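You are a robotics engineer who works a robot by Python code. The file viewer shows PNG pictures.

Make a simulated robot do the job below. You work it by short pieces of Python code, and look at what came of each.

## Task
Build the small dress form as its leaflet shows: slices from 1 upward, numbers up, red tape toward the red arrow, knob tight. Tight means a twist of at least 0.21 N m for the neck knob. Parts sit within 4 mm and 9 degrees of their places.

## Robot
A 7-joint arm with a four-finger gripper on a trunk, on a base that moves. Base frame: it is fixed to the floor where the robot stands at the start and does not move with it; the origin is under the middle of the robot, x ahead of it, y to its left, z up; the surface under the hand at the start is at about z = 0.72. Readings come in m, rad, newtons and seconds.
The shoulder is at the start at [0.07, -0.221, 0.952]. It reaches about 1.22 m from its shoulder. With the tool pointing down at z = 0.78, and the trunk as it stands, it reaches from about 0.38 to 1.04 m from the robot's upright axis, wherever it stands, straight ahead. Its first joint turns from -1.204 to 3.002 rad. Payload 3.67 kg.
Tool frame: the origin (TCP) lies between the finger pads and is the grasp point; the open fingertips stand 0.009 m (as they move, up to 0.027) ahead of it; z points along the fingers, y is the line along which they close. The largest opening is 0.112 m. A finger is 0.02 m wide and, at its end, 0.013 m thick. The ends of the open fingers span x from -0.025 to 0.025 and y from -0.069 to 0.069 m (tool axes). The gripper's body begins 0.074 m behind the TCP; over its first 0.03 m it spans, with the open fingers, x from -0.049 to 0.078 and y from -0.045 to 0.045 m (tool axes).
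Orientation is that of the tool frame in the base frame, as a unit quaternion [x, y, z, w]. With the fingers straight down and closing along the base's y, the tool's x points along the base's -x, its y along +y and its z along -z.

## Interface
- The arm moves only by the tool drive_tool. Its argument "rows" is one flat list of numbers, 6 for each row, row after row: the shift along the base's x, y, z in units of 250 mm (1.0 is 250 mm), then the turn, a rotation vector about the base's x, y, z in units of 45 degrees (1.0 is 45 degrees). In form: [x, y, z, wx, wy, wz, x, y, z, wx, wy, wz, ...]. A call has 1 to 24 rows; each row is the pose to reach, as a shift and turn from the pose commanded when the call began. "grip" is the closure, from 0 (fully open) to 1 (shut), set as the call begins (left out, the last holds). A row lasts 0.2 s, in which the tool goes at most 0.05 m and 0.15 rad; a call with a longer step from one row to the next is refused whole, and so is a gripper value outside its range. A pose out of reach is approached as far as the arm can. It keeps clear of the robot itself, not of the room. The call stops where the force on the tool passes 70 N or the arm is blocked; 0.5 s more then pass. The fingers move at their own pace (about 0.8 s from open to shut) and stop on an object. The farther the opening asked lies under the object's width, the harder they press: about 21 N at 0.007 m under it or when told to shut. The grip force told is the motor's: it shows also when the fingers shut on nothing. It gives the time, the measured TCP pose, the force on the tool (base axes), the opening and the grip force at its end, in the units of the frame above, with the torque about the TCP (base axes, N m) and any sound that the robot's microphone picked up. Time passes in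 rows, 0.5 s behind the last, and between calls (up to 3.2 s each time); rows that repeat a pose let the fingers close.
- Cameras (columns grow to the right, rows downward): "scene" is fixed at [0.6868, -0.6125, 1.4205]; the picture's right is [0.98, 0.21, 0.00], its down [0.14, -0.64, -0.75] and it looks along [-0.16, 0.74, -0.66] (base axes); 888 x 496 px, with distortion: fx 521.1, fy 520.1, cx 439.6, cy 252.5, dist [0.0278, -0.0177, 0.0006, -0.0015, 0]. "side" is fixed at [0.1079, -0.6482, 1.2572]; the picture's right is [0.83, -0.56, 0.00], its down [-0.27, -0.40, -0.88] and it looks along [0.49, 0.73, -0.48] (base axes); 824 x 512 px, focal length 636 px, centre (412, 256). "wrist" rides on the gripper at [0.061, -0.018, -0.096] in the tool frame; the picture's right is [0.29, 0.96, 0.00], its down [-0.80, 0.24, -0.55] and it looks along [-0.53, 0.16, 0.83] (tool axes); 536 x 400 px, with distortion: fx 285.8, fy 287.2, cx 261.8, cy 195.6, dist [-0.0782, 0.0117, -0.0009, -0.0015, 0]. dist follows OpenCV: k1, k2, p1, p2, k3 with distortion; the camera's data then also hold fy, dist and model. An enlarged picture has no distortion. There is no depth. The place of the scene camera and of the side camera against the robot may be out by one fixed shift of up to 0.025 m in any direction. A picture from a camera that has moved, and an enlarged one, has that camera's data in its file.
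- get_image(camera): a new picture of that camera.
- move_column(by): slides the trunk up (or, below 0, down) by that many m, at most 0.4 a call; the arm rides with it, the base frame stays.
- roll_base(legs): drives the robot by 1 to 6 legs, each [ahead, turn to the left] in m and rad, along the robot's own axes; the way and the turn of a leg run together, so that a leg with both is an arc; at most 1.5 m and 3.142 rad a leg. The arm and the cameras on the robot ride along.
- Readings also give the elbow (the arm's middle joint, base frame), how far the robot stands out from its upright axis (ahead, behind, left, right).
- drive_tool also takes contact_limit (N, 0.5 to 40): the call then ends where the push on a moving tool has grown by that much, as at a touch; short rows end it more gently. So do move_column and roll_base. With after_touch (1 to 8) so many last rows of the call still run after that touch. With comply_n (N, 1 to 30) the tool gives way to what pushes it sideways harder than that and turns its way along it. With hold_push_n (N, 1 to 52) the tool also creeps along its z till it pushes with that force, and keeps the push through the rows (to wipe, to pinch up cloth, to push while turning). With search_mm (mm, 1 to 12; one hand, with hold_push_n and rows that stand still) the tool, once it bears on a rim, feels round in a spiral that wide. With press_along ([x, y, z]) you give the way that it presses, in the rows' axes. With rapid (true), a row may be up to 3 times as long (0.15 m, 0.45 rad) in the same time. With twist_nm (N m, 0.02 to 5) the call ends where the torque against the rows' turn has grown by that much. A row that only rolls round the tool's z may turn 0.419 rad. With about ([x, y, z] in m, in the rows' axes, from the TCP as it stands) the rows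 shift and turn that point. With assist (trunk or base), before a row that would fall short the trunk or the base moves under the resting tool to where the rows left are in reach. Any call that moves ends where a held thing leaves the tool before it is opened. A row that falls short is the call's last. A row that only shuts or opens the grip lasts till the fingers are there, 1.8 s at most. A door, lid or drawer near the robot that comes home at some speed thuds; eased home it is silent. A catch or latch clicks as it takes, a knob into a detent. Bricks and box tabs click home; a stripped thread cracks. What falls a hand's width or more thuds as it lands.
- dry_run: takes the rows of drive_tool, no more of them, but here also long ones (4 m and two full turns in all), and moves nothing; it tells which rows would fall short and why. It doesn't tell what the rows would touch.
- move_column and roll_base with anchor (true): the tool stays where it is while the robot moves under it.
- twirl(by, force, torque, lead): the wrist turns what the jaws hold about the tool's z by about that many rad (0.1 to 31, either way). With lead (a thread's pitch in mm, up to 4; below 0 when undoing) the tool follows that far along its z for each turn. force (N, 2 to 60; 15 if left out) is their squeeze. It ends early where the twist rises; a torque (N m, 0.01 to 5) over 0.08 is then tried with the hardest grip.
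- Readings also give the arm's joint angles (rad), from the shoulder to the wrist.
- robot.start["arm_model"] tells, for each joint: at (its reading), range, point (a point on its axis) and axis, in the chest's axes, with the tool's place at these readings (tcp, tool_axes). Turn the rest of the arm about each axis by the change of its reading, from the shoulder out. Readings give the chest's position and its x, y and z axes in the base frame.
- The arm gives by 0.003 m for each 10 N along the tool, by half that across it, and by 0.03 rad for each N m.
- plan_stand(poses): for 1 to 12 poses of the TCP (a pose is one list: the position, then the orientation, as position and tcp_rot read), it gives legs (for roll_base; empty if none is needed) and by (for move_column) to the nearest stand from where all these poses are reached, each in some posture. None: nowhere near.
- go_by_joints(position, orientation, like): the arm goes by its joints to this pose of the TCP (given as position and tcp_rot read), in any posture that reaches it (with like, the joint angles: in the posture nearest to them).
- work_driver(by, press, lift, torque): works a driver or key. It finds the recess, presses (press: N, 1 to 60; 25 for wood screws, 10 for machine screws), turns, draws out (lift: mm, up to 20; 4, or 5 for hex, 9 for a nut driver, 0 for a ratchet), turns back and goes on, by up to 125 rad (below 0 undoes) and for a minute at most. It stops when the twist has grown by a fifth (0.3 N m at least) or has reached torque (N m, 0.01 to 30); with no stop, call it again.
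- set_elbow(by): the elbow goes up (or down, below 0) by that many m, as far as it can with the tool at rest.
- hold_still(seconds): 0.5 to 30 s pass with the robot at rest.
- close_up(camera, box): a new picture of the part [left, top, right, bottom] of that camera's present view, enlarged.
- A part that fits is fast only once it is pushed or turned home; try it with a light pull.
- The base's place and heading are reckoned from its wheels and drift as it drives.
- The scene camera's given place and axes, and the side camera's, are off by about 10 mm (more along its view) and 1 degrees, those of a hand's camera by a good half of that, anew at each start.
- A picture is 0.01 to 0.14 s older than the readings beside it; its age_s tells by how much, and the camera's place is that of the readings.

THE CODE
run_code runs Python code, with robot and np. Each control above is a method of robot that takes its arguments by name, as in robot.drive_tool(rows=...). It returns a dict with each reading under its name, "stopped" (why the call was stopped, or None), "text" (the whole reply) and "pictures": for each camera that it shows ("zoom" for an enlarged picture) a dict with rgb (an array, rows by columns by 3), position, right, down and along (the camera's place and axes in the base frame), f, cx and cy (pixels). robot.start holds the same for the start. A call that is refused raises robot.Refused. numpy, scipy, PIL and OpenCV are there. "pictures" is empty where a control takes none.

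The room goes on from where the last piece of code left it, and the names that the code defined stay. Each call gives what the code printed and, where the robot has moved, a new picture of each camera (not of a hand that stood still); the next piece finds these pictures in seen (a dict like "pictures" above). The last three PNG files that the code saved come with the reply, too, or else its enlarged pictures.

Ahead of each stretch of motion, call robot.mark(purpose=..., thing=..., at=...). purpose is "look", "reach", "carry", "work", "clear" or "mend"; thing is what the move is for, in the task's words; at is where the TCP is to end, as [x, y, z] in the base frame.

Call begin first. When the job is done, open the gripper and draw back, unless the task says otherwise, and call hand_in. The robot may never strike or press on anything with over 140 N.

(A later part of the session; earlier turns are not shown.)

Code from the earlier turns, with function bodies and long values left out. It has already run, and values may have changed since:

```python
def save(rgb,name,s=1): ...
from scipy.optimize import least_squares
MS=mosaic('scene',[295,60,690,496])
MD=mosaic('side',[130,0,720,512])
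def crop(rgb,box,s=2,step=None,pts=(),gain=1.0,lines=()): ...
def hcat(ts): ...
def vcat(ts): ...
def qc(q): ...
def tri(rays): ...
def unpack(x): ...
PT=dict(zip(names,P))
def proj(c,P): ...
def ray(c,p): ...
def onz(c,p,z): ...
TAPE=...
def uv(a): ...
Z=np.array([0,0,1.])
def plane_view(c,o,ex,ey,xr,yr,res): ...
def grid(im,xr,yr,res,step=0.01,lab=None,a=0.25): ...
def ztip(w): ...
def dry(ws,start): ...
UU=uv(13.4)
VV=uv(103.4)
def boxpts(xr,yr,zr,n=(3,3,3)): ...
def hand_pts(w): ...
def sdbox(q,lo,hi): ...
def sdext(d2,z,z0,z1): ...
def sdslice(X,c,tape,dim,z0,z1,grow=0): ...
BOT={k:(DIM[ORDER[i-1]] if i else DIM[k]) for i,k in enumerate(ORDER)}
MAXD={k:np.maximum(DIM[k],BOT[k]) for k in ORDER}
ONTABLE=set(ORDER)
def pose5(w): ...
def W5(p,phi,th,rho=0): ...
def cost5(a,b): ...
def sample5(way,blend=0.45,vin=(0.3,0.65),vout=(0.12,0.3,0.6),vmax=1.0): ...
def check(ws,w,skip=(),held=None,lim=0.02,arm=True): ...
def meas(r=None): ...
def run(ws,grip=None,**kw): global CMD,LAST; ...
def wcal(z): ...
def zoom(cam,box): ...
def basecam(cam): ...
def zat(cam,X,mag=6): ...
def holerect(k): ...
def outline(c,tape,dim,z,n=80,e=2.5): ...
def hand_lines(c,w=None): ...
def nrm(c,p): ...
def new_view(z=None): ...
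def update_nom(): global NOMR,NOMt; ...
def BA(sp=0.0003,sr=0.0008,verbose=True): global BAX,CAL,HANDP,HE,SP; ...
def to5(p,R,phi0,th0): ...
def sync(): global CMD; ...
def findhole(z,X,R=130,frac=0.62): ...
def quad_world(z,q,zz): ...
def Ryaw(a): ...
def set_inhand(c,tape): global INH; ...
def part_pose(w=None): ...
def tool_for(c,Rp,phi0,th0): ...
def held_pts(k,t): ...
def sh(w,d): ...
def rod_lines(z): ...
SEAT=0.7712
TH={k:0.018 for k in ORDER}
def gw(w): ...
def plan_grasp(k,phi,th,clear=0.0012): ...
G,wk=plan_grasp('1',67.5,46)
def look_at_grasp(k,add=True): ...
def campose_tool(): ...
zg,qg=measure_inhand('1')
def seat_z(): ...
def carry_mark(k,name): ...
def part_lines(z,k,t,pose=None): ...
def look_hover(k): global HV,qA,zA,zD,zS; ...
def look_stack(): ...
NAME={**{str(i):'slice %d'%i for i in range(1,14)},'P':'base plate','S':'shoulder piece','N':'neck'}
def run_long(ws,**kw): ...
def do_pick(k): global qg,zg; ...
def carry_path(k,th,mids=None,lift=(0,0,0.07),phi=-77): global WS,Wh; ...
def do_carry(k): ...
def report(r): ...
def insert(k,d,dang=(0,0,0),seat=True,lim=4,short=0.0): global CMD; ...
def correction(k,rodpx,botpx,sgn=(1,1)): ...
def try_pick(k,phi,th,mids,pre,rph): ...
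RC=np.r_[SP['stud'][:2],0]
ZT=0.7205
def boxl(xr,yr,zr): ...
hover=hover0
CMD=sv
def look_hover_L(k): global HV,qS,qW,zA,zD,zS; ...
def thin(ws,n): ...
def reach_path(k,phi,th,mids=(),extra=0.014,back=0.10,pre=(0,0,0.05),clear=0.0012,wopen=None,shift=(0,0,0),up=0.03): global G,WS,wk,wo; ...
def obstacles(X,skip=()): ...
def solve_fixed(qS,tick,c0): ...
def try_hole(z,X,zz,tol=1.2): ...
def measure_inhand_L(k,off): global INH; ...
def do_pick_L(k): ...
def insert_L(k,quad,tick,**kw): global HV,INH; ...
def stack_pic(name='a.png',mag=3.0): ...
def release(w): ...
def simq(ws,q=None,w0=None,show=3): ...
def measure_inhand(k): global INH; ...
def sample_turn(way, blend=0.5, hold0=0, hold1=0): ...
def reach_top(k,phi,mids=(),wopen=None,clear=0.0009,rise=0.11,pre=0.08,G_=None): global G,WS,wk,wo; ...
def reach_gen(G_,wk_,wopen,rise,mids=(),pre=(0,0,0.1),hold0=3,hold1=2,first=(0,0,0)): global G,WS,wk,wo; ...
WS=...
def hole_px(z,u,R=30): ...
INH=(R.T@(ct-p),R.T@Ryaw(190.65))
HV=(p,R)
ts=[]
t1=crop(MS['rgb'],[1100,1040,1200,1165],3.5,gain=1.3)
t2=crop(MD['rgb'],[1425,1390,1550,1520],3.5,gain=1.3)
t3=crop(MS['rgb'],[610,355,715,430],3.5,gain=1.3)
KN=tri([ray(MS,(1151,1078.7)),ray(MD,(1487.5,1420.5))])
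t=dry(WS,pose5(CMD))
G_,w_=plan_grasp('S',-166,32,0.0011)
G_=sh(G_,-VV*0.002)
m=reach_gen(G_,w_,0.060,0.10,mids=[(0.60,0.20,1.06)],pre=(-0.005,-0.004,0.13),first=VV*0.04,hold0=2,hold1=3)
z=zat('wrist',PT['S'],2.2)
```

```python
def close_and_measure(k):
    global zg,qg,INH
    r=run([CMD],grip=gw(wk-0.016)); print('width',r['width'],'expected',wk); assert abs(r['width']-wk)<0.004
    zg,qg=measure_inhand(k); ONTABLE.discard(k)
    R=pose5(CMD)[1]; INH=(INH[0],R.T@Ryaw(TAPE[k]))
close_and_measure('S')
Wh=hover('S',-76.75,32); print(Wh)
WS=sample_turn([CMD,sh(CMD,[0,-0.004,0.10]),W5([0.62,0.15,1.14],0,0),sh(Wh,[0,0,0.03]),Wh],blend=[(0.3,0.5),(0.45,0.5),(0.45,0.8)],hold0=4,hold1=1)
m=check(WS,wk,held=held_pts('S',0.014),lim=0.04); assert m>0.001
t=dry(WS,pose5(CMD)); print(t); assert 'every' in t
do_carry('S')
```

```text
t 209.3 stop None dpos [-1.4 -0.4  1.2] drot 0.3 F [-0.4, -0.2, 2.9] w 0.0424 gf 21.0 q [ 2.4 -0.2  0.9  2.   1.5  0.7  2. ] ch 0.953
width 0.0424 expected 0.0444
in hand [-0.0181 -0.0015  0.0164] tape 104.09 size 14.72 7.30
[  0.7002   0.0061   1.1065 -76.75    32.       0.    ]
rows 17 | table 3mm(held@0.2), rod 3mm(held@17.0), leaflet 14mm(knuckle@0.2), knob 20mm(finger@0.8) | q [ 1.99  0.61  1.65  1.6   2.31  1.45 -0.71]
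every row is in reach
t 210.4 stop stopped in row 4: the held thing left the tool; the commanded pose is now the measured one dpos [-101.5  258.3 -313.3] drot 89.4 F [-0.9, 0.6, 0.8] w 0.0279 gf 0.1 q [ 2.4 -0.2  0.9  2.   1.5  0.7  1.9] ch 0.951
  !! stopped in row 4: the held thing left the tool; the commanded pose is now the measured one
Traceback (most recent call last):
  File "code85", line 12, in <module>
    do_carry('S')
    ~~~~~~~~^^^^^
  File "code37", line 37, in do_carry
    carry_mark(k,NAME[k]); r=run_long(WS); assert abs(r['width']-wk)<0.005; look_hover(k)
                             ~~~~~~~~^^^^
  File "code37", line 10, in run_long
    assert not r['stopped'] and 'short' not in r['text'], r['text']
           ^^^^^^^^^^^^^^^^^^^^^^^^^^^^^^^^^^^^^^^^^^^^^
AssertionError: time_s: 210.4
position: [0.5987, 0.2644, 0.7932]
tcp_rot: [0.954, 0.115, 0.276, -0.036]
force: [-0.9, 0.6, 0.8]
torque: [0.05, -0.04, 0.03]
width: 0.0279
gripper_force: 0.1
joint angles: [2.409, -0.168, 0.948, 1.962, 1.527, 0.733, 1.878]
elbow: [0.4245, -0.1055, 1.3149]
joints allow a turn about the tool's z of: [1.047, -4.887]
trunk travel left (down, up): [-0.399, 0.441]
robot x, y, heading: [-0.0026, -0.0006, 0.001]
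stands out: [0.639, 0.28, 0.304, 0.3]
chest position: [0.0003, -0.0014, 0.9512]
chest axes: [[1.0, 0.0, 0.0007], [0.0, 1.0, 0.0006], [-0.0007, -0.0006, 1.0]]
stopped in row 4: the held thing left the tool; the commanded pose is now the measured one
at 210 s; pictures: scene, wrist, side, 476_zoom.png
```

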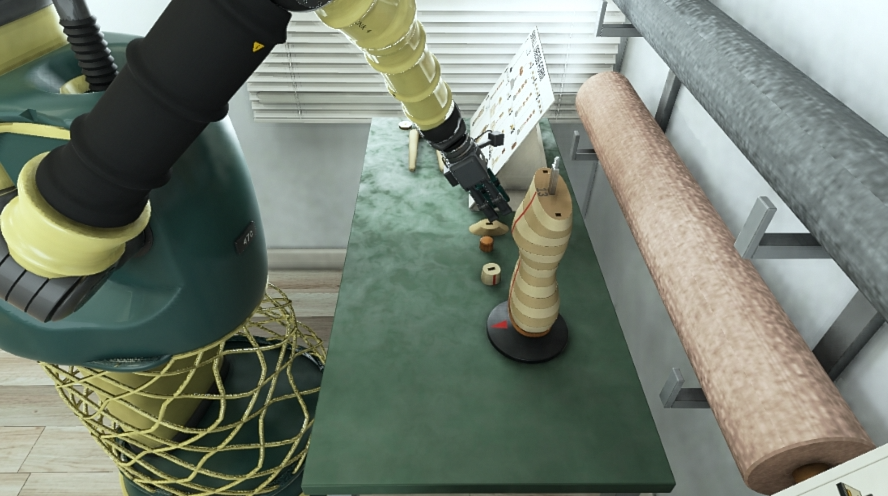

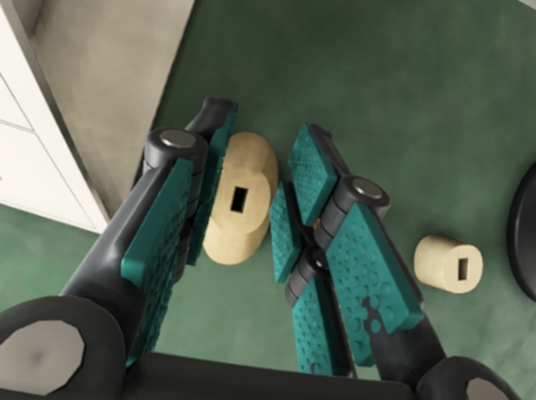

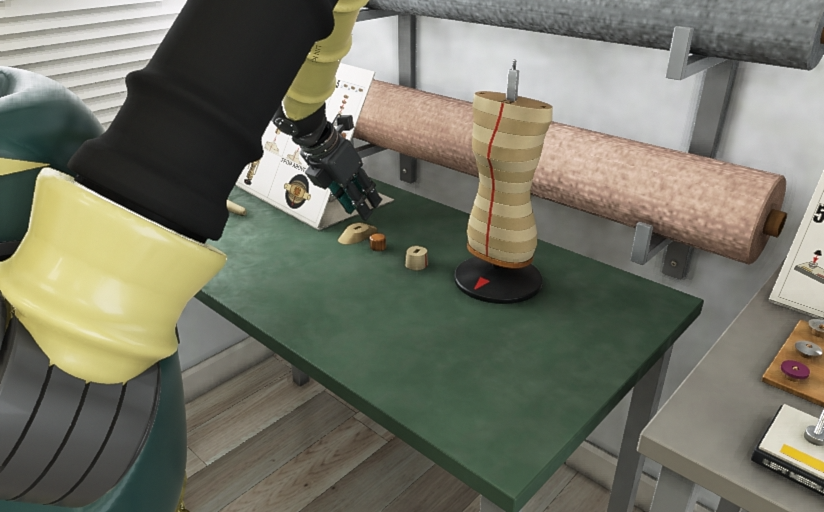

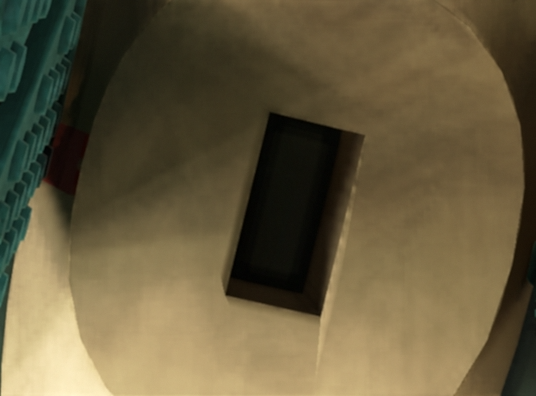

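```python
CMD=to5(*meas(),-166,32); v=sync(); CMD[:3]=0.5*(CMD[:3]+meas()[0])
ONTABLE.add('S')
zS=zat('scene',PT['S']); zD=zat('side',PT['S']); zA=zat('wrist',PT['S'])
qS=findhole(zS,PT['S']+[0.004,0,0],R=50); qD=findhole(zD,PT['S']+[0.004,0,0],R=50)
c=tri([ray(zS,qc(qS)),ray(zD,qc(qD))]); print(c,(c-PT['S'])@np.c_[UU,VV,Z]*1000,quad_world(zS,qS,c[2]),quad_world(zD,qD,c[2]))
u=proj(zS,c)[0]; w=proj(zD,c)[0]
save(hcat([crop(zS['rgb'],[u[0]-150,u[1]-100,u[0]+150,u[1]+110],2,pts=qS,step=0,gain=1.3),crop(zD['rgb'],[w[0]-170,w[1]-100,w[0]+150,w[1]+110],2,pts=qD,step=0,gain=1.3)]),'a.png')
```

```text
sync v49 [   0.5986    0.2641    0.7948 -166.1776   32.2587   -0.2276] d [-0.14 -0.29  1.62 -0.01 -0.05  0.07]
[0.5934 0.2655 0.7367] [ 1.9082 -2.2563  2.5561] (array([0.5947, 0.2787, 0.7367]), np.float64(-112.17264412519641), np.float64(39.22382387076053), np.float64(39.16044059615976)) (array([0.5918, 0.2592, 0.7367]), np.float64(-165.30017560960414), np.float64(14.41012463339307), np.float64(7.530571476418732))
at 210 s; pictures: a.png
```

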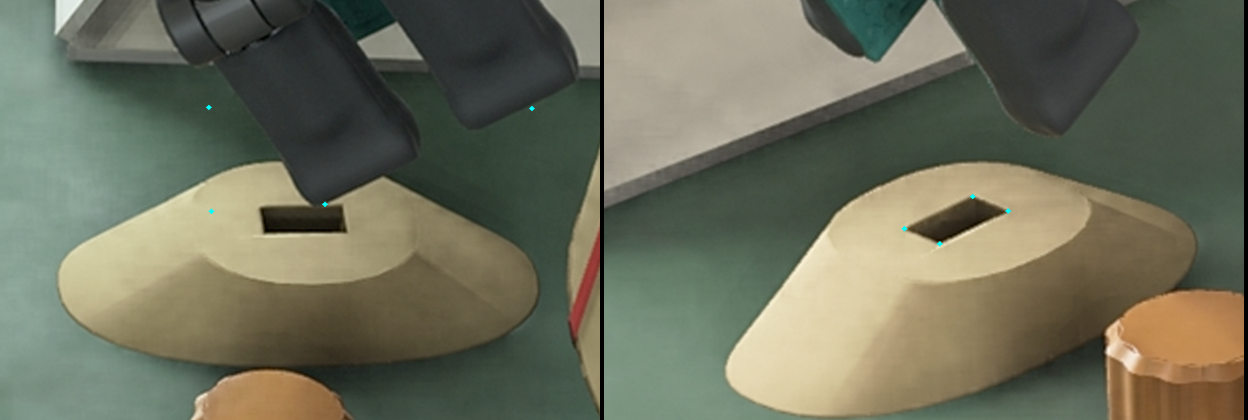

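```python
c,a,l1,l2=quad_world(zD,qD,PT['S'][2]); c2=onz(zS,(u[0]-150+304/2,u[1]-100+219.5/2),PT['S'][2]); print(c,c2,a,l1,l2)
PT['S']=(c+c2)/2; TAPE['S']=(a+270)%360; print(PT['S'],TAPE['S'])
G,wk=plan_grasp('S',TAPE['S']+90-360,0,0.0); wo=0.054
G[2]=ZT+ztip(wo)
robot.mark(purpose='mend',thing='shoulder piece',at=[float(x) for x in G[:3]])
WS=sample5([CMD,np.r_[G[:3]+[0,0,0.032],G[3],0,0],sh(G,[0,0,0.004])],blend=[(0.3,0.4)],vin=(0.5,),vout=(0.15,0.4))
m=check(WS,wo); assert m>0.003
r=run(WS,grip=gw(wo))
r=run([sh(G,[0,0,0.004-0.0007*(i+1)]) for i in range(9)],contact_limit=1.5); print(r['text'][-200:])
sync()
z=zat('scene',PT['S']); z2=zat('side',PT['S']); z3=zat('wrist',PT['S'],2.2)
save(hcat([crop(z['rgb'],[300,150,600,350],1.6,step=0,gain=1.3),crop(z2['rgb'],[260,150,560,380],1.6,step=0,gain=1.3),crop(z3['rgb'],[68,0,468,400],1,step=0)]),'a.png')
```

```text
[0.5942 0.2637 0.7341] [0.5946 0.2634 0.7341] -165.30017560960385 14.481794636320668 7.568025425880675
[0.5944 0.2635 0.7341] 104.69982439039615
rows 7 | table 4mm(finger@7.0), on S 5mm(finger@6.0), leaflet 11mm(knuckle@0.2), knob 13mm(finger@5.2) | q [ 2.06 -0.04  1.11  1.7   2.06  1.08  1.25]
t 212.1 stop None dpos [-0.2  0.6 -2. ] drot 0.4 F [-0.3, -0.1, 0.4] w 0.0541 gf 0.1 q [ 2.1 -0.1  1.1  1.7  2.1  1.   1.2] ch 0.950
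t 213.6 stop stopped in row 5: the force on the tool changed by as much as was asked; the commanded pose now lies on the row's line, as far along as the tool got dpos [0.2 0.8 1.5] drot 0.3 F [-0.5, 0.1, 0.9] w 0.0541 gf 0.0 q [ 2.1 -0.1  1.1  1.7  2.1  1.   1.2] ch 0.950
.0002], [0.0, 1.0, 0.0001], [0.0002, -0.0001, 1.0]]
stopped in row 5: the force on the tool changed by as much as was asked; the commanded pose now lies on the row's line, as far along as the tool got
sync v50 [   0.5954    0.2617    0.7466 -165.1906   -0.052    -0.2591] d [ 0.63 -0.24  2.87  0.11 -0.05 -0.26]
at 214 s; pictures: scene, wrist, side, a.png
```

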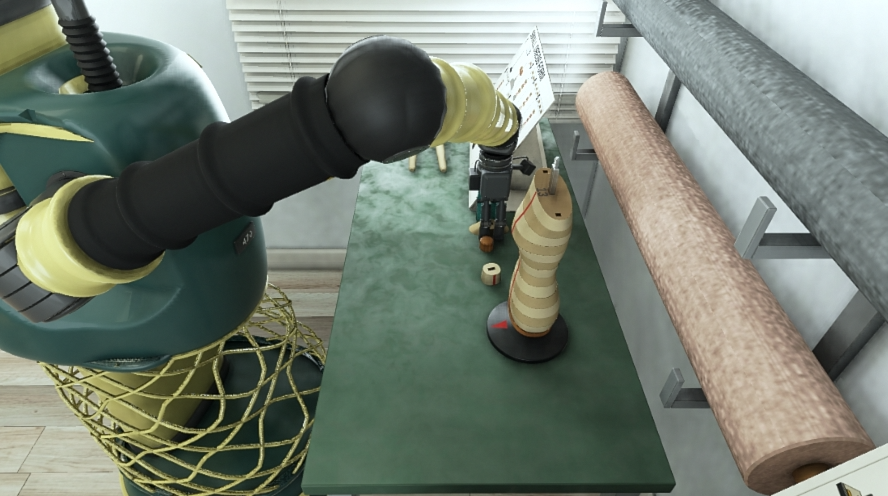

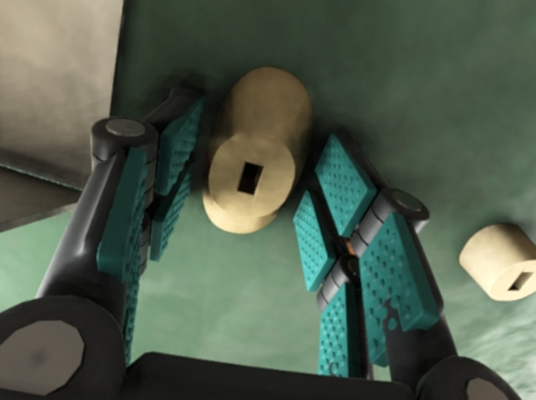

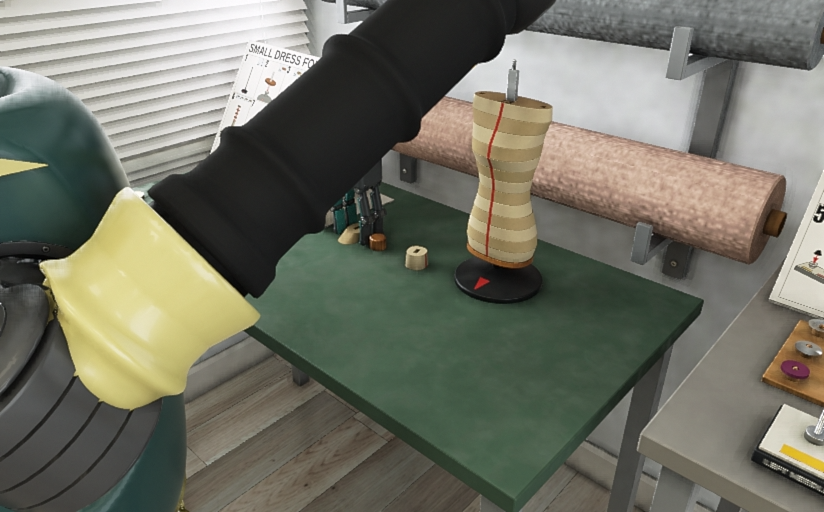

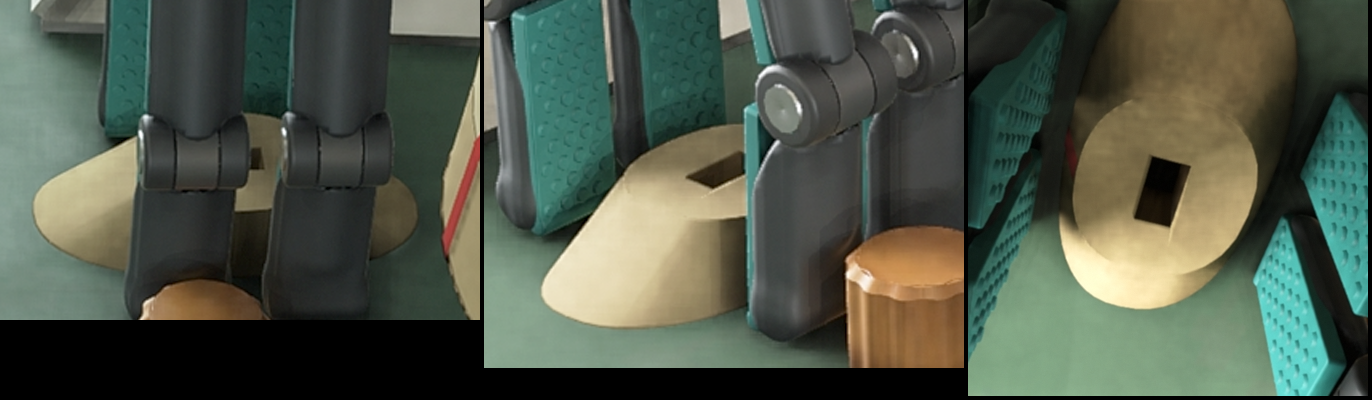

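```python
CMD[2]-=0.0005
r=run([CMD],grip=gw(0.0385)); print(r['width'],r['gripper_force'])
assert abs(r['width']-wk)<0.003
zg,qg=measure_inhand('S'); ONTABLE.discard('S'); INH=(INH[0],pose5(CMD)[1].T@Ryaw(TAPE['S']))
Wh=hover('S',-76.75,0); print(Wh)
WS=sample_turn([CMD,sh(CMD,[0,-0.004,0.10]),W5([0.61,0.15,1.14],0,0),sh(Wh,[0,0,0.03]),Wh],blend=[(0.3,0.5),(0.45,0.5),(0.45,0.8)],hold0=4,hold1=1)
WS=np.vstack([sh(CMD,[0,0,0.003]),WS])
m=check(WS,wk,held=held_pts('S',0.014),lim=0.04,skip=['table']); assert m>0.001
t=dry(WS,pose5(CMD)); print(t); assert 'every' in t
carry_mark('S',NAME['S']); r=run_long(WS); look_hover_L('S')
```

```text
t 214.3 stop None dpos [-0.6  1.1 -0.1] drot 0.3 F [-0.1, -1.1, 2.5] w 0.0433 gf 12.3 q [ 2.1 -0.1  1.1  1.7  2.1  1.   1.2] ch 0.950
0.0433 12.3
in hand [ 0.0003 -0.002   0.0122] tape 104.65 size 14.66 8.06
[  0.7023  -0.0005   1.0951 -76.6404  -0.052   -0.2591]
rows 18 | rod 3mm(held@18.0), knob 17mm(finger@2.5), leaflet 17mm(knuckle@0.2) | q [ 2.17  0.45  1.47  1.55  2.11  1.74 -0.68]
every row is in reach
t 218.3 stop None dpos [-1.5 -1.7 -0.3] drot 0.4 F [-0.2, 0.0, -0.6] w 0.0433 gf 12.1 q [ 2.1  0.4  1.5  1.6  2.1  1.8 -0.6] ch 0.950
cam-cmd [-0.4 -1.1  0.7]
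at 218 s; pictures: scene, wrist, side, a.png
```

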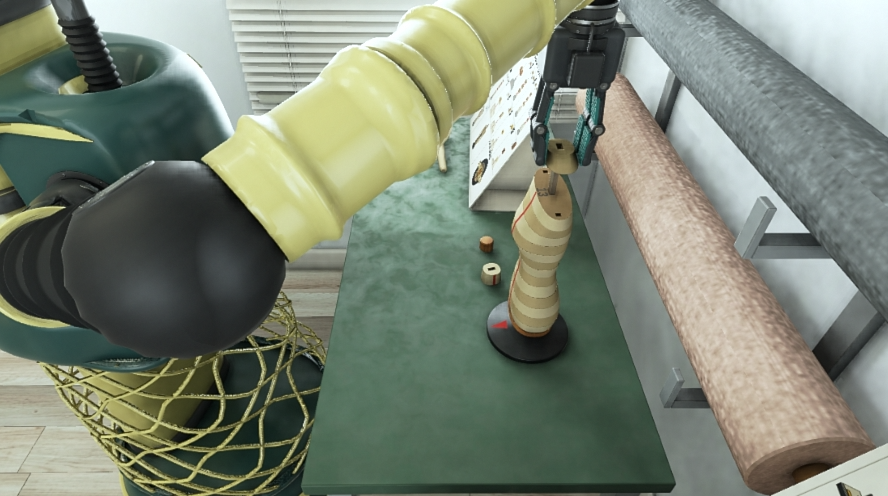

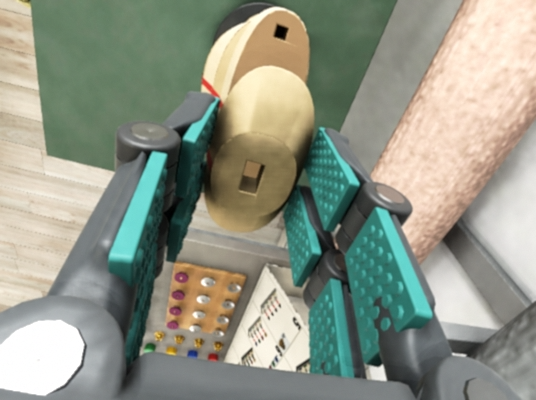

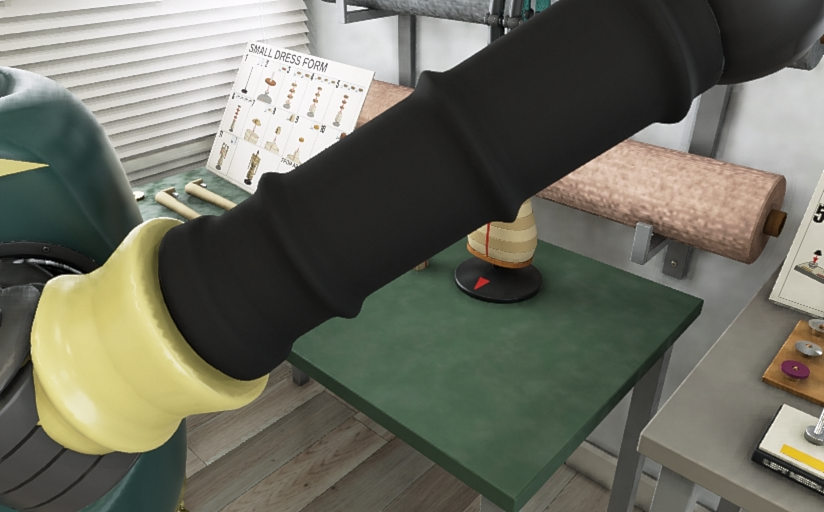

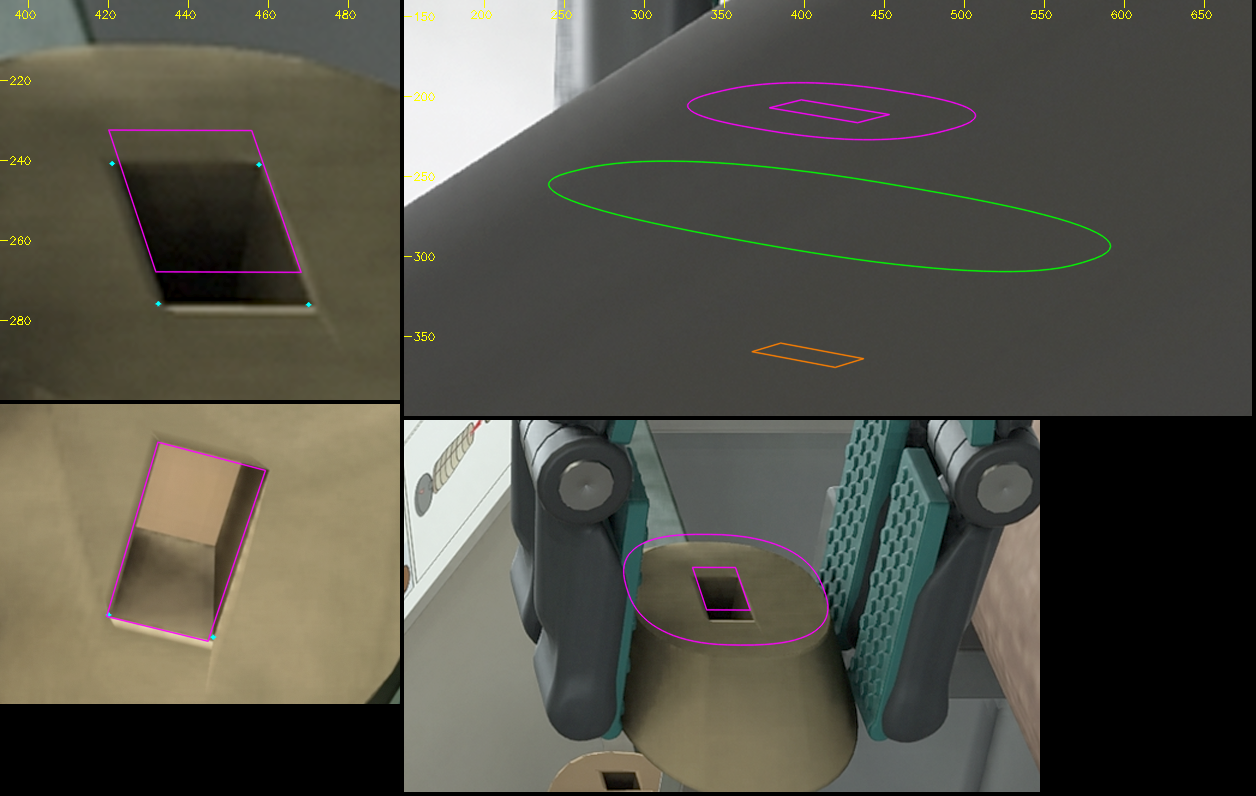

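```python
Z13=seat_z()
sock0=np.r_[RC[:2],Z13]+VV*0.0508; sock1=np.r_[RC[:2],Z13]-VV*0.0508
zs2=zat('scene',sock0+[0,-0.05,0]); 
SOCK=[]
for s_ in (sock0,sock1):
    q=findhole(zs2,s_,R=28); c=onz(zs2,qc(q),Z13); print('socket by scene',(c-s_)@np.c_[UU,VV]*1000,np.round(q,1).tolist()); SOCK.append(c)
zw=zat('wrist',sock0); qw=findhole(zw,sock0,R=70); print('socket by wrist',(onz(zw,qc(qw),Z13)-sock0)@np.c_[UU,VV]*1000)
cm=HV[0]+HV[1]@INH[0]; dirw=(cm-zw['t']); dirw/=np.linalg.norm(dirw)
sk=sock0+UU*((SOCK[0]-sock0)@UU)
def f(x):
    e=x[:3]; zz=dict(zw); zz['t']=zw['t']+e
    return np.r_[(proj(zz,sk)[0]-qc(qw))/3,(proj(zS,cm+e+dirw*x[3])[0]-qc(qS))/0.8,(e-0.5*(CMD[:3]-HV[0]))/0.001,x[3]/0.0005]
s=least_squares(f,np.zeros(4),x_scale=1e-3); ct=cm+s.x[:3]+dirw*s.x[3]; print(s.x*1000,np.round(s.fun,1),ct,(RC-ct)[:2]*1000)
save(crop(zw['rgb'],[150,0,400,250],2,pts=qw),'a.png')
```

```text
socket by scene [-0.6038 -3.699 ] [[442.9, 133.9], [471.3, 133.9], [476.0, 148.8], [447.3, 149.0]]
socket by scene [-0.8135 -3.314 ] [[555.3, 409.9], [523.3, 409.8], [517.9, 391.3], [549.6, 390.9]]
socket by wrist [0.0055 0.5128]
[ 0.2243 -0.5497 -1.0252  0.4711] [-2.  -0.8 -1.2 -0.2  0.  -1.1 -0.7  0.9] [ 0.7001 -0.0025  1.0822] [0.1274 1.8278]
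at 218 s; pictures: a.png
```

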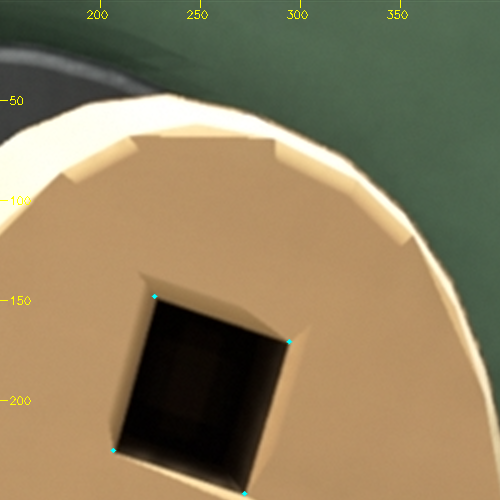

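```python
qs_=[findhole(zs2,s_,R=28) for s_ in (sock0,sock1)]
Z13=least_squares(lambda z:[(0.5*(onz(zs2,qc(qs_[0]),z[0])+onz(zs2,qc(qs_[1]),z[0]))-RC)@VV*1000],[1.011]).x[0]
SOCK=[onz(zs2,qc(q),Z13) for q in qs_]; print(Z13,[(s_-RC)@np.c_[UU,VV]*1000 for s_ in SOCK])
t_=(Z13-SEAT-0.008)/13; STACK=[('P',SEAT,SEAT+0.008)]+[(str(i+1),SEAT+0.008+i*t_,SEAT+0.008+(i+1)*t_) for i in range(13)]
sk=SOCK[0]
s=least_squares(f,np.zeros(4),x_scale=1e-3); ct=cm+s.x[:3]+dirw*s.x[3]; print(s.x*1000,np.round(s.fun,1),ct,(RC-ct)[:2]*1000)
```

```text
1.0107591217348857 [array([ 0.3634, 50.9129]), array([  0.1524, -50.9129])]
[ 0.4404 -0.2584 -1.3285  0.3304] [-0.3 -0.1 -0.2 -0.2  0.2 -0.8 -1.   0.7] [ 0.7003 -0.0021  1.082 ] [-0.0591  1.4727]
at 218 s; pictures: none, as the robot has not moved
```

```python
TH['S']=0.0137; TH['N']=0.0257
p,R=pose5(CMD); INH=(R.T@(ct-p),INH[1]); HV=(p,R); d=RC-ct; d[2]=0
ok=insert('S',d,lim=5); assert ok
CMD[:3]+=[0,-0.0012,-0.0005]
G_,w_=plan_grasp('N',TAPE['N']+90-540,30,0.002); G_=sh(G_,-uv(G_[3])*0.002)
m=reach_gen(G_,w_,0.054,0.085,mids=[(0.59,0.11,1.10)],pre=(-0.012,0.003,0.13),hold0=3,hold1=3)
t=dry(WS,pose5(CMD)); print(G,t)
```

```text
t 220.9 stop None dpos [-1.4  0.5 -0.2] drot 0.3 F [-1.3, -0.8, 0.0] w 0.0433 gf 12.4 q [ 2.1  0.5  1.5  1.6  2.1  1.7 -0.6] ch 0.950
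t 222.4 stop None dpos [-1.1  0.5  1.6] drot 0.2 F [0.3, -1.4, -0.3] w 0.0427 gf 12.2 q [ 2.1  0.5  1.5  1.6  2.   1.7 -0.6] ch 0.950
rows 17 | table 3mm(finger@17.0), stack 13 4mm(finger@0.2), stack S 5mm(finger@0.2), on N 8mm(finger@15.0), rod 18mm(finger@0.2), stack 12 22mm(finger@0.2), knob 26mm(finger@15.5), stand 28mm(finger@17.0), stack 1 33mm(knuckle@17.0), stack 2 34mm(knuckle@16.5), stack 3 37mm(knuckle@15.2), stack P 37mm(knuckle@17.0), stack 11 40mm(finger@0.2), stack 4 42mm(knuckle@14.5), stack 10 44mm(knuckle@10.2), stack 9 46mm(knuckle@11.0), stack 5 47mm(knuckle@14.0) | q [2.13 0.3  1.01 2.14 1.24 0.85 1.5 ]
[   0.6293    0.1183    0.7581 -151.6      30.        0.    ] every row is in reach
at 222 s; pictures: scene, wrist, side
```

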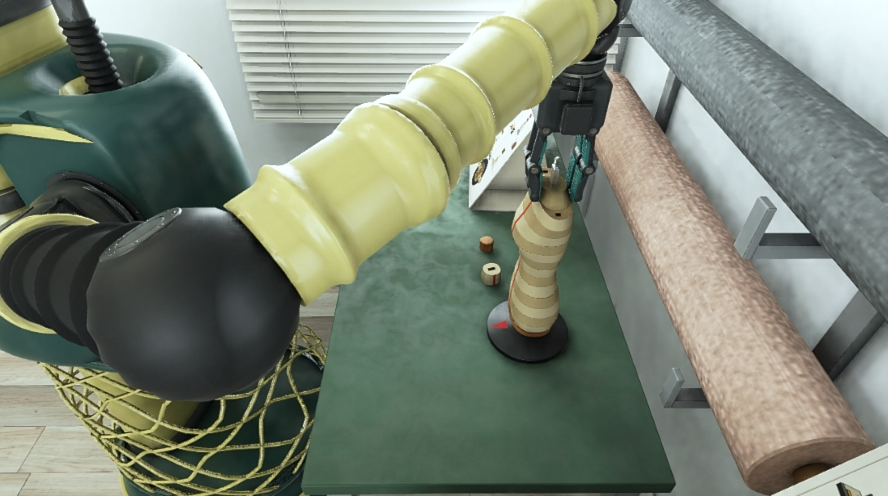

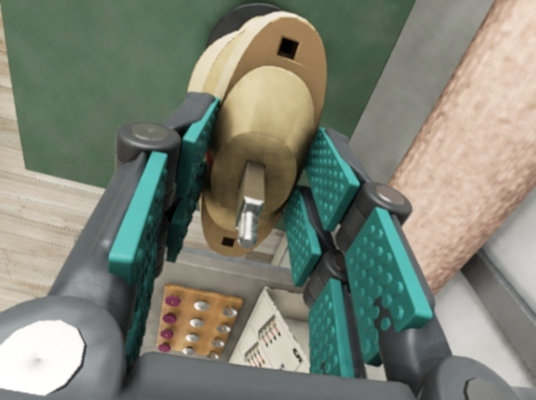

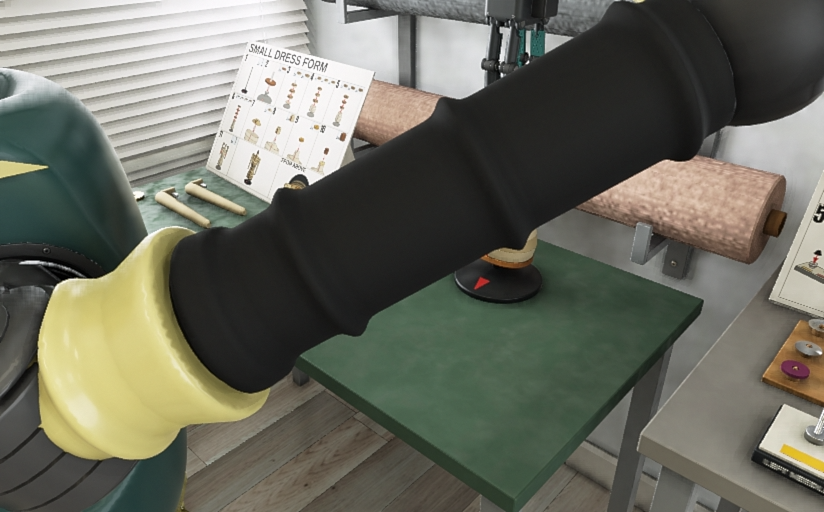

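```python
assert 'every' in t
release(wo)
robot.mark(purpose='reach',thing='neck',at=[float(x) for x in G[:3]])
r=run_long(WS); assert np.linalg.norm(r['force'])<3
z,q=look_at_grasp('N',add=False); e=quad_world(z,q,PT['N'][2])[0]-PT['N']; assert np.linalg.norm(e)<0.004
close_and_measure('N')
Wh=hover('N',-256.75,30); print(Wh)
WS=sample_turn([CMD,sh(CMD,[-0.012,0.003,0.12]),W5([0.60,0.11,1.15],0,0),sh(Wh,[0,0,0.03]),Wh],blend=[(0.3,0.5),(0.45,0.5),(0.45,0.8)],hold0=2,hold1=1)
m=check(WS,wk,held=held_pts('N',0.026),lim=0.025); assert m>0.001
t=dry(WS,pose5(CMD)); print(t); assert 'every' in t
do_carry('N')
```

```text
t 223.0 stop None dpos [-1.6  2.2  1.2] drot 0.2 F [0.2, 0.3, -0.7] w 0.0535 gf 0.1 q [ 2.1  0.5  1.5  1.6  2.   1.7 -0.6] ch 0.950
t 226.7 stop None dpos [-0.8  1.7 -0.9] drot 0.3 F [0.1, -0.9, 0.2] w 0.0535 gf 0.1 q [2.1 0.3 1.1 2.1 1.2 0.9 1.5] ch 0.950
cam-cmd [-0.1  2.4  0.1]
hole-map mm [0.72 2.02 0.  ] yaw err 1.45 size 14.73 7.31
t 227.5 stop None dpos [-1.   3.1  0. ] drot 0.3 F [0.0, -0.9, 0.2] w 0.0347 gf 20.8 q [2.1 0.3 1.1 2.1 1.2 0.9 1.5] ch 0.950
width 0.0347 expected 0.0348
in hand [-0.0148 -0.0003  0.0052] tape 307.20 size 15.14 7.49
[   0.7023   -0.0106    1.1066 -256.75     30.        0.    ]
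rows 17 | rod 3mm(held@17.0), table 3mm(held@0.2) | q [2.51 0.18 0.98 1.54 2.14 1.75 2.31]
every row is in reach
t 231.4 stop None dpos [-0.9  2.7  0.2] drot 0.3 F [0.0, -0.2, 0.8] w 0.0347 gf 20.9 q [2.5 0.2 1.  1.5 2.2 1.7 2.3] ch 0.951
cam-cmd [-0.6  1.4  1.9]
at 231 s; pictures: scene, wrist, side, a.png
```

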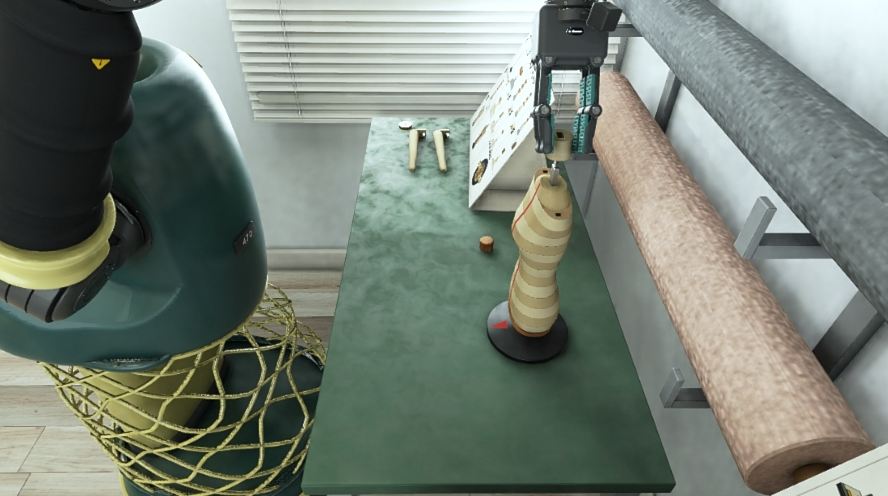

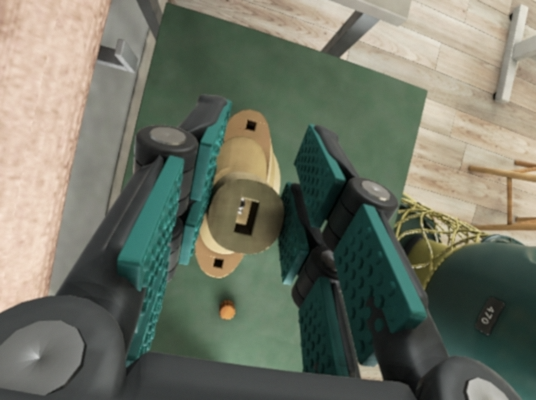

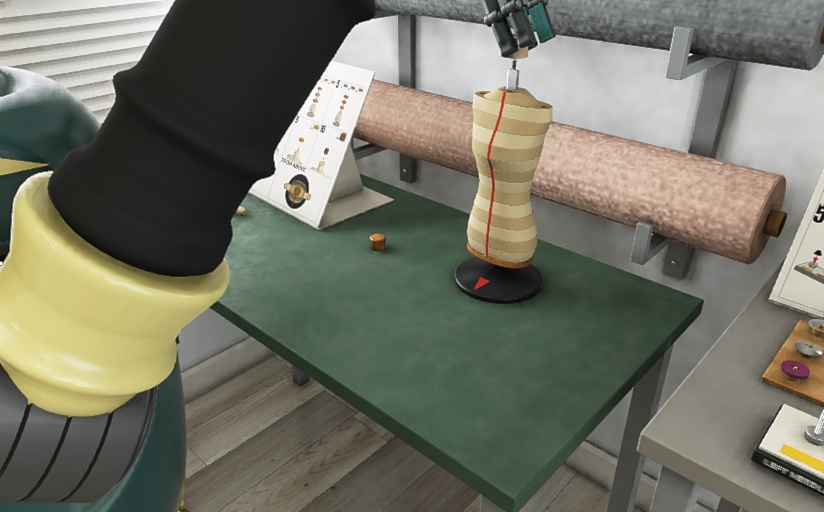

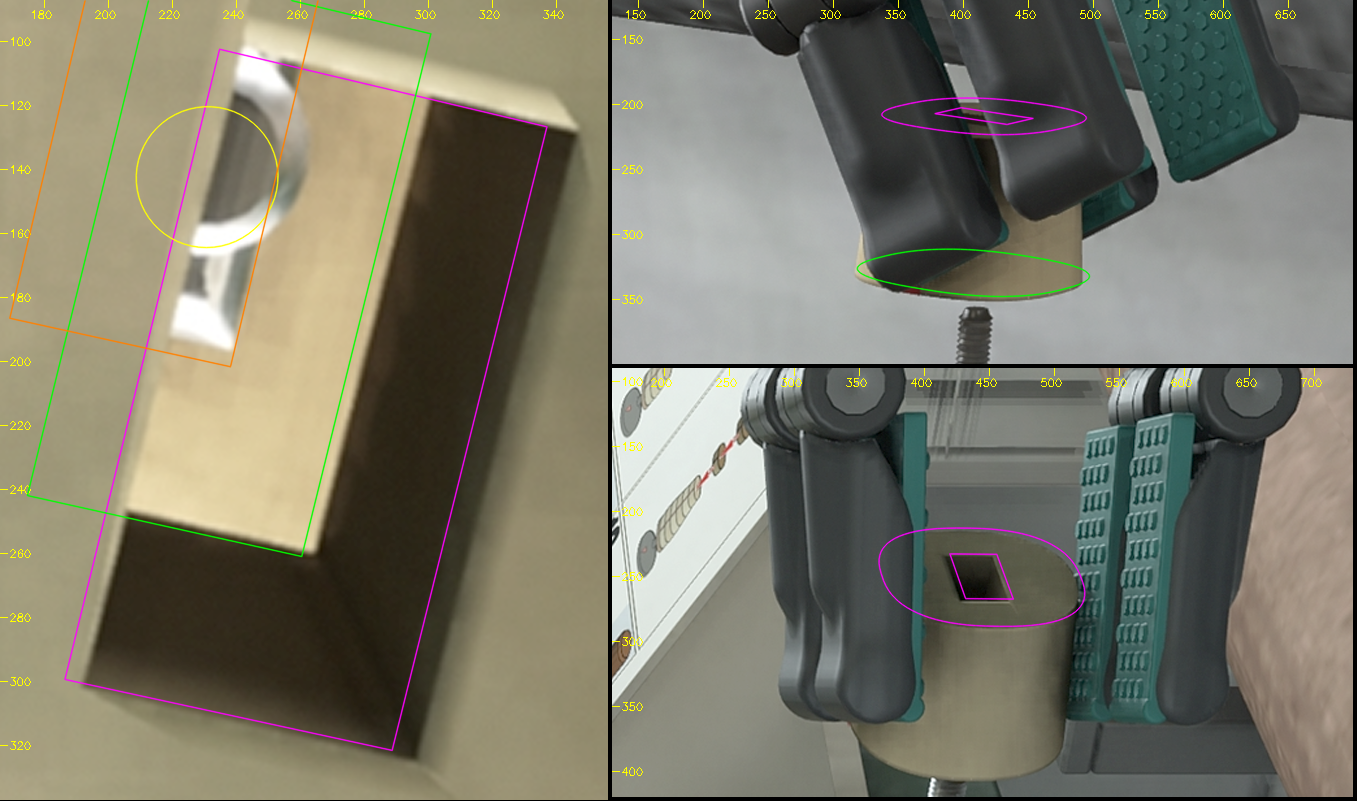

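```python
p,R=HV; c=p+R@INH[0]
hb=quad_world(zA,np.array([(240.5,102.5),(347,128),(296.5,325),(192,301)]),c[2]); print(hb)
INH=(R.T@(hb[0]-p),INH[1])
CMD[:3]+=[-0.0006,0.0018,0.0008]
d=correction('N',(239.3,197),(265,260),sgn=(-1,1))
cs=onz(zS,qc(np.array([(416.5,233),(454,233),(466,269),(428.5,269)])),hb[0][2]-0.0005); print('scene says',(RC-cs)@np.c_[UU,VV]*1000,'wrist',d@np.c_[UU,VV]*1000)
assert np.linalg.norm(d)<0.003
ok=insert('N',d,lim=6); assert ok
z=zat('side',np.r_[RC[:2],1.04]); save(crop(z['rgb'],[200,80,620,430],1.8,gain=1.4,step=0),'a.png')
```

```text
(array([0.6991, 0.0006, 1.0965]), np.float64(102.68469738096415), np.float64(14.759913499948516), np.float64(7.870606740703039))
rod-map [ 0.22 -0.54] bottom-model [ 0.26 -0.07] corr [ 1.38 -1.72  0.  ]
scene says [ 0.6486 -1.8973] wrist [ 0.9445 -1.9897]
t 234.1 stop None dpos [ 0.1 -0.8  1.1] drot 0.3 F [-0.3, 0.1, 1.3] w 0.0347 gf 20.4 q [2.5 0.2 0.9 1.6 2.1 1.7 2.3] ch 0.951
t 235.0 stop None dpos [-0.4 -0.   1.3] drot 0.3 F [-0.1, 0.8, 1.4] w 0.0347 gf 20.6 q [2.5 0.2 0.9 1.6 2.1 1.7 2.4] ch 0.951
at 235 s; pictures: scene, wrist, side, a.png
```

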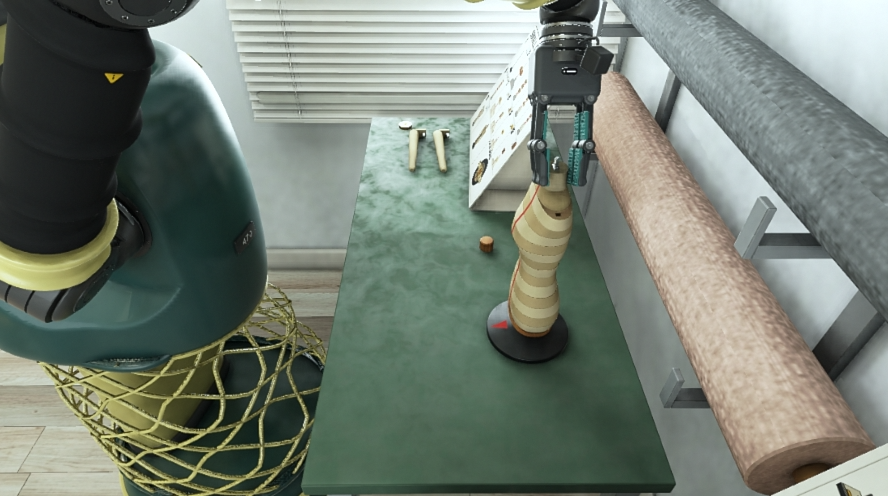

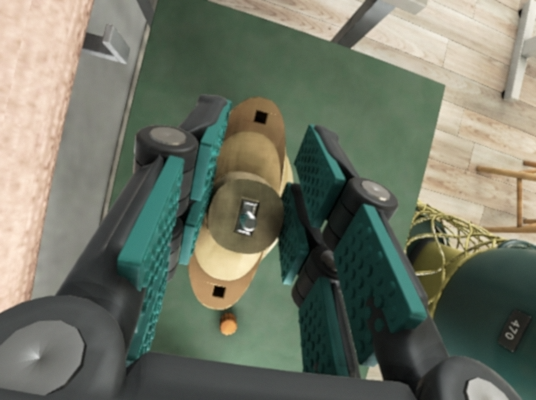

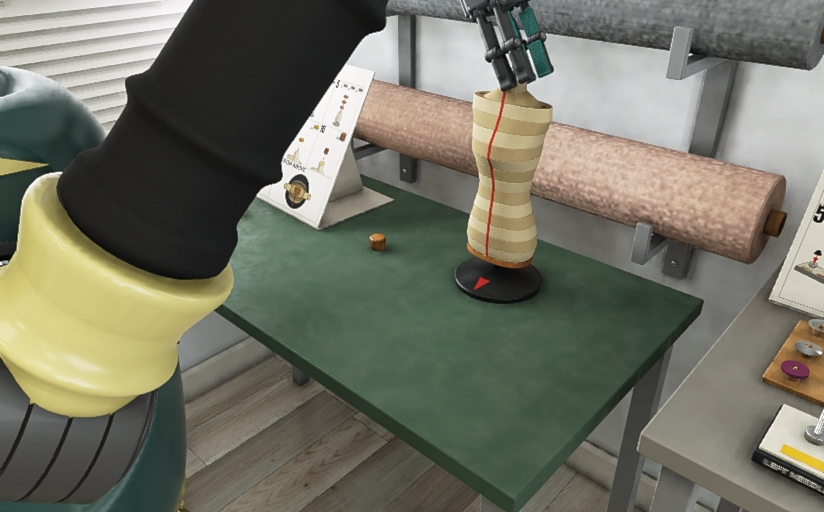

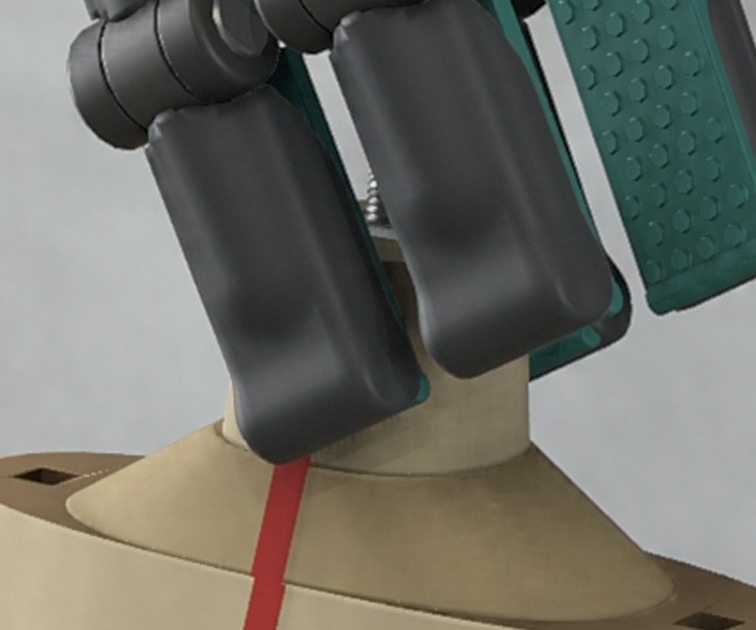

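```python
save(hcat([crop(MS['rgb'],[660,390,960,690],2.4,gain=1.2),crop(MD['rgb'],[120,1040,740,1400],1.5,gain=1.2)]),'a.png')
save(vcat([hcat([crop(MS['rgb'],[675,400,800,490],5,gain=1.4),crop(MS['rgb'],[820,400,945,490],5,gain=1.4)]),hcat([crop(MD['rgb'],[140,1110,310,1240],3.7,gain=1.4),crop(MD['rgb'],[320,1060,490,1190],3.7,gain=1.4)])]),'b.png')
```

```text
at 235 s; pictures: a.png, b.png
```

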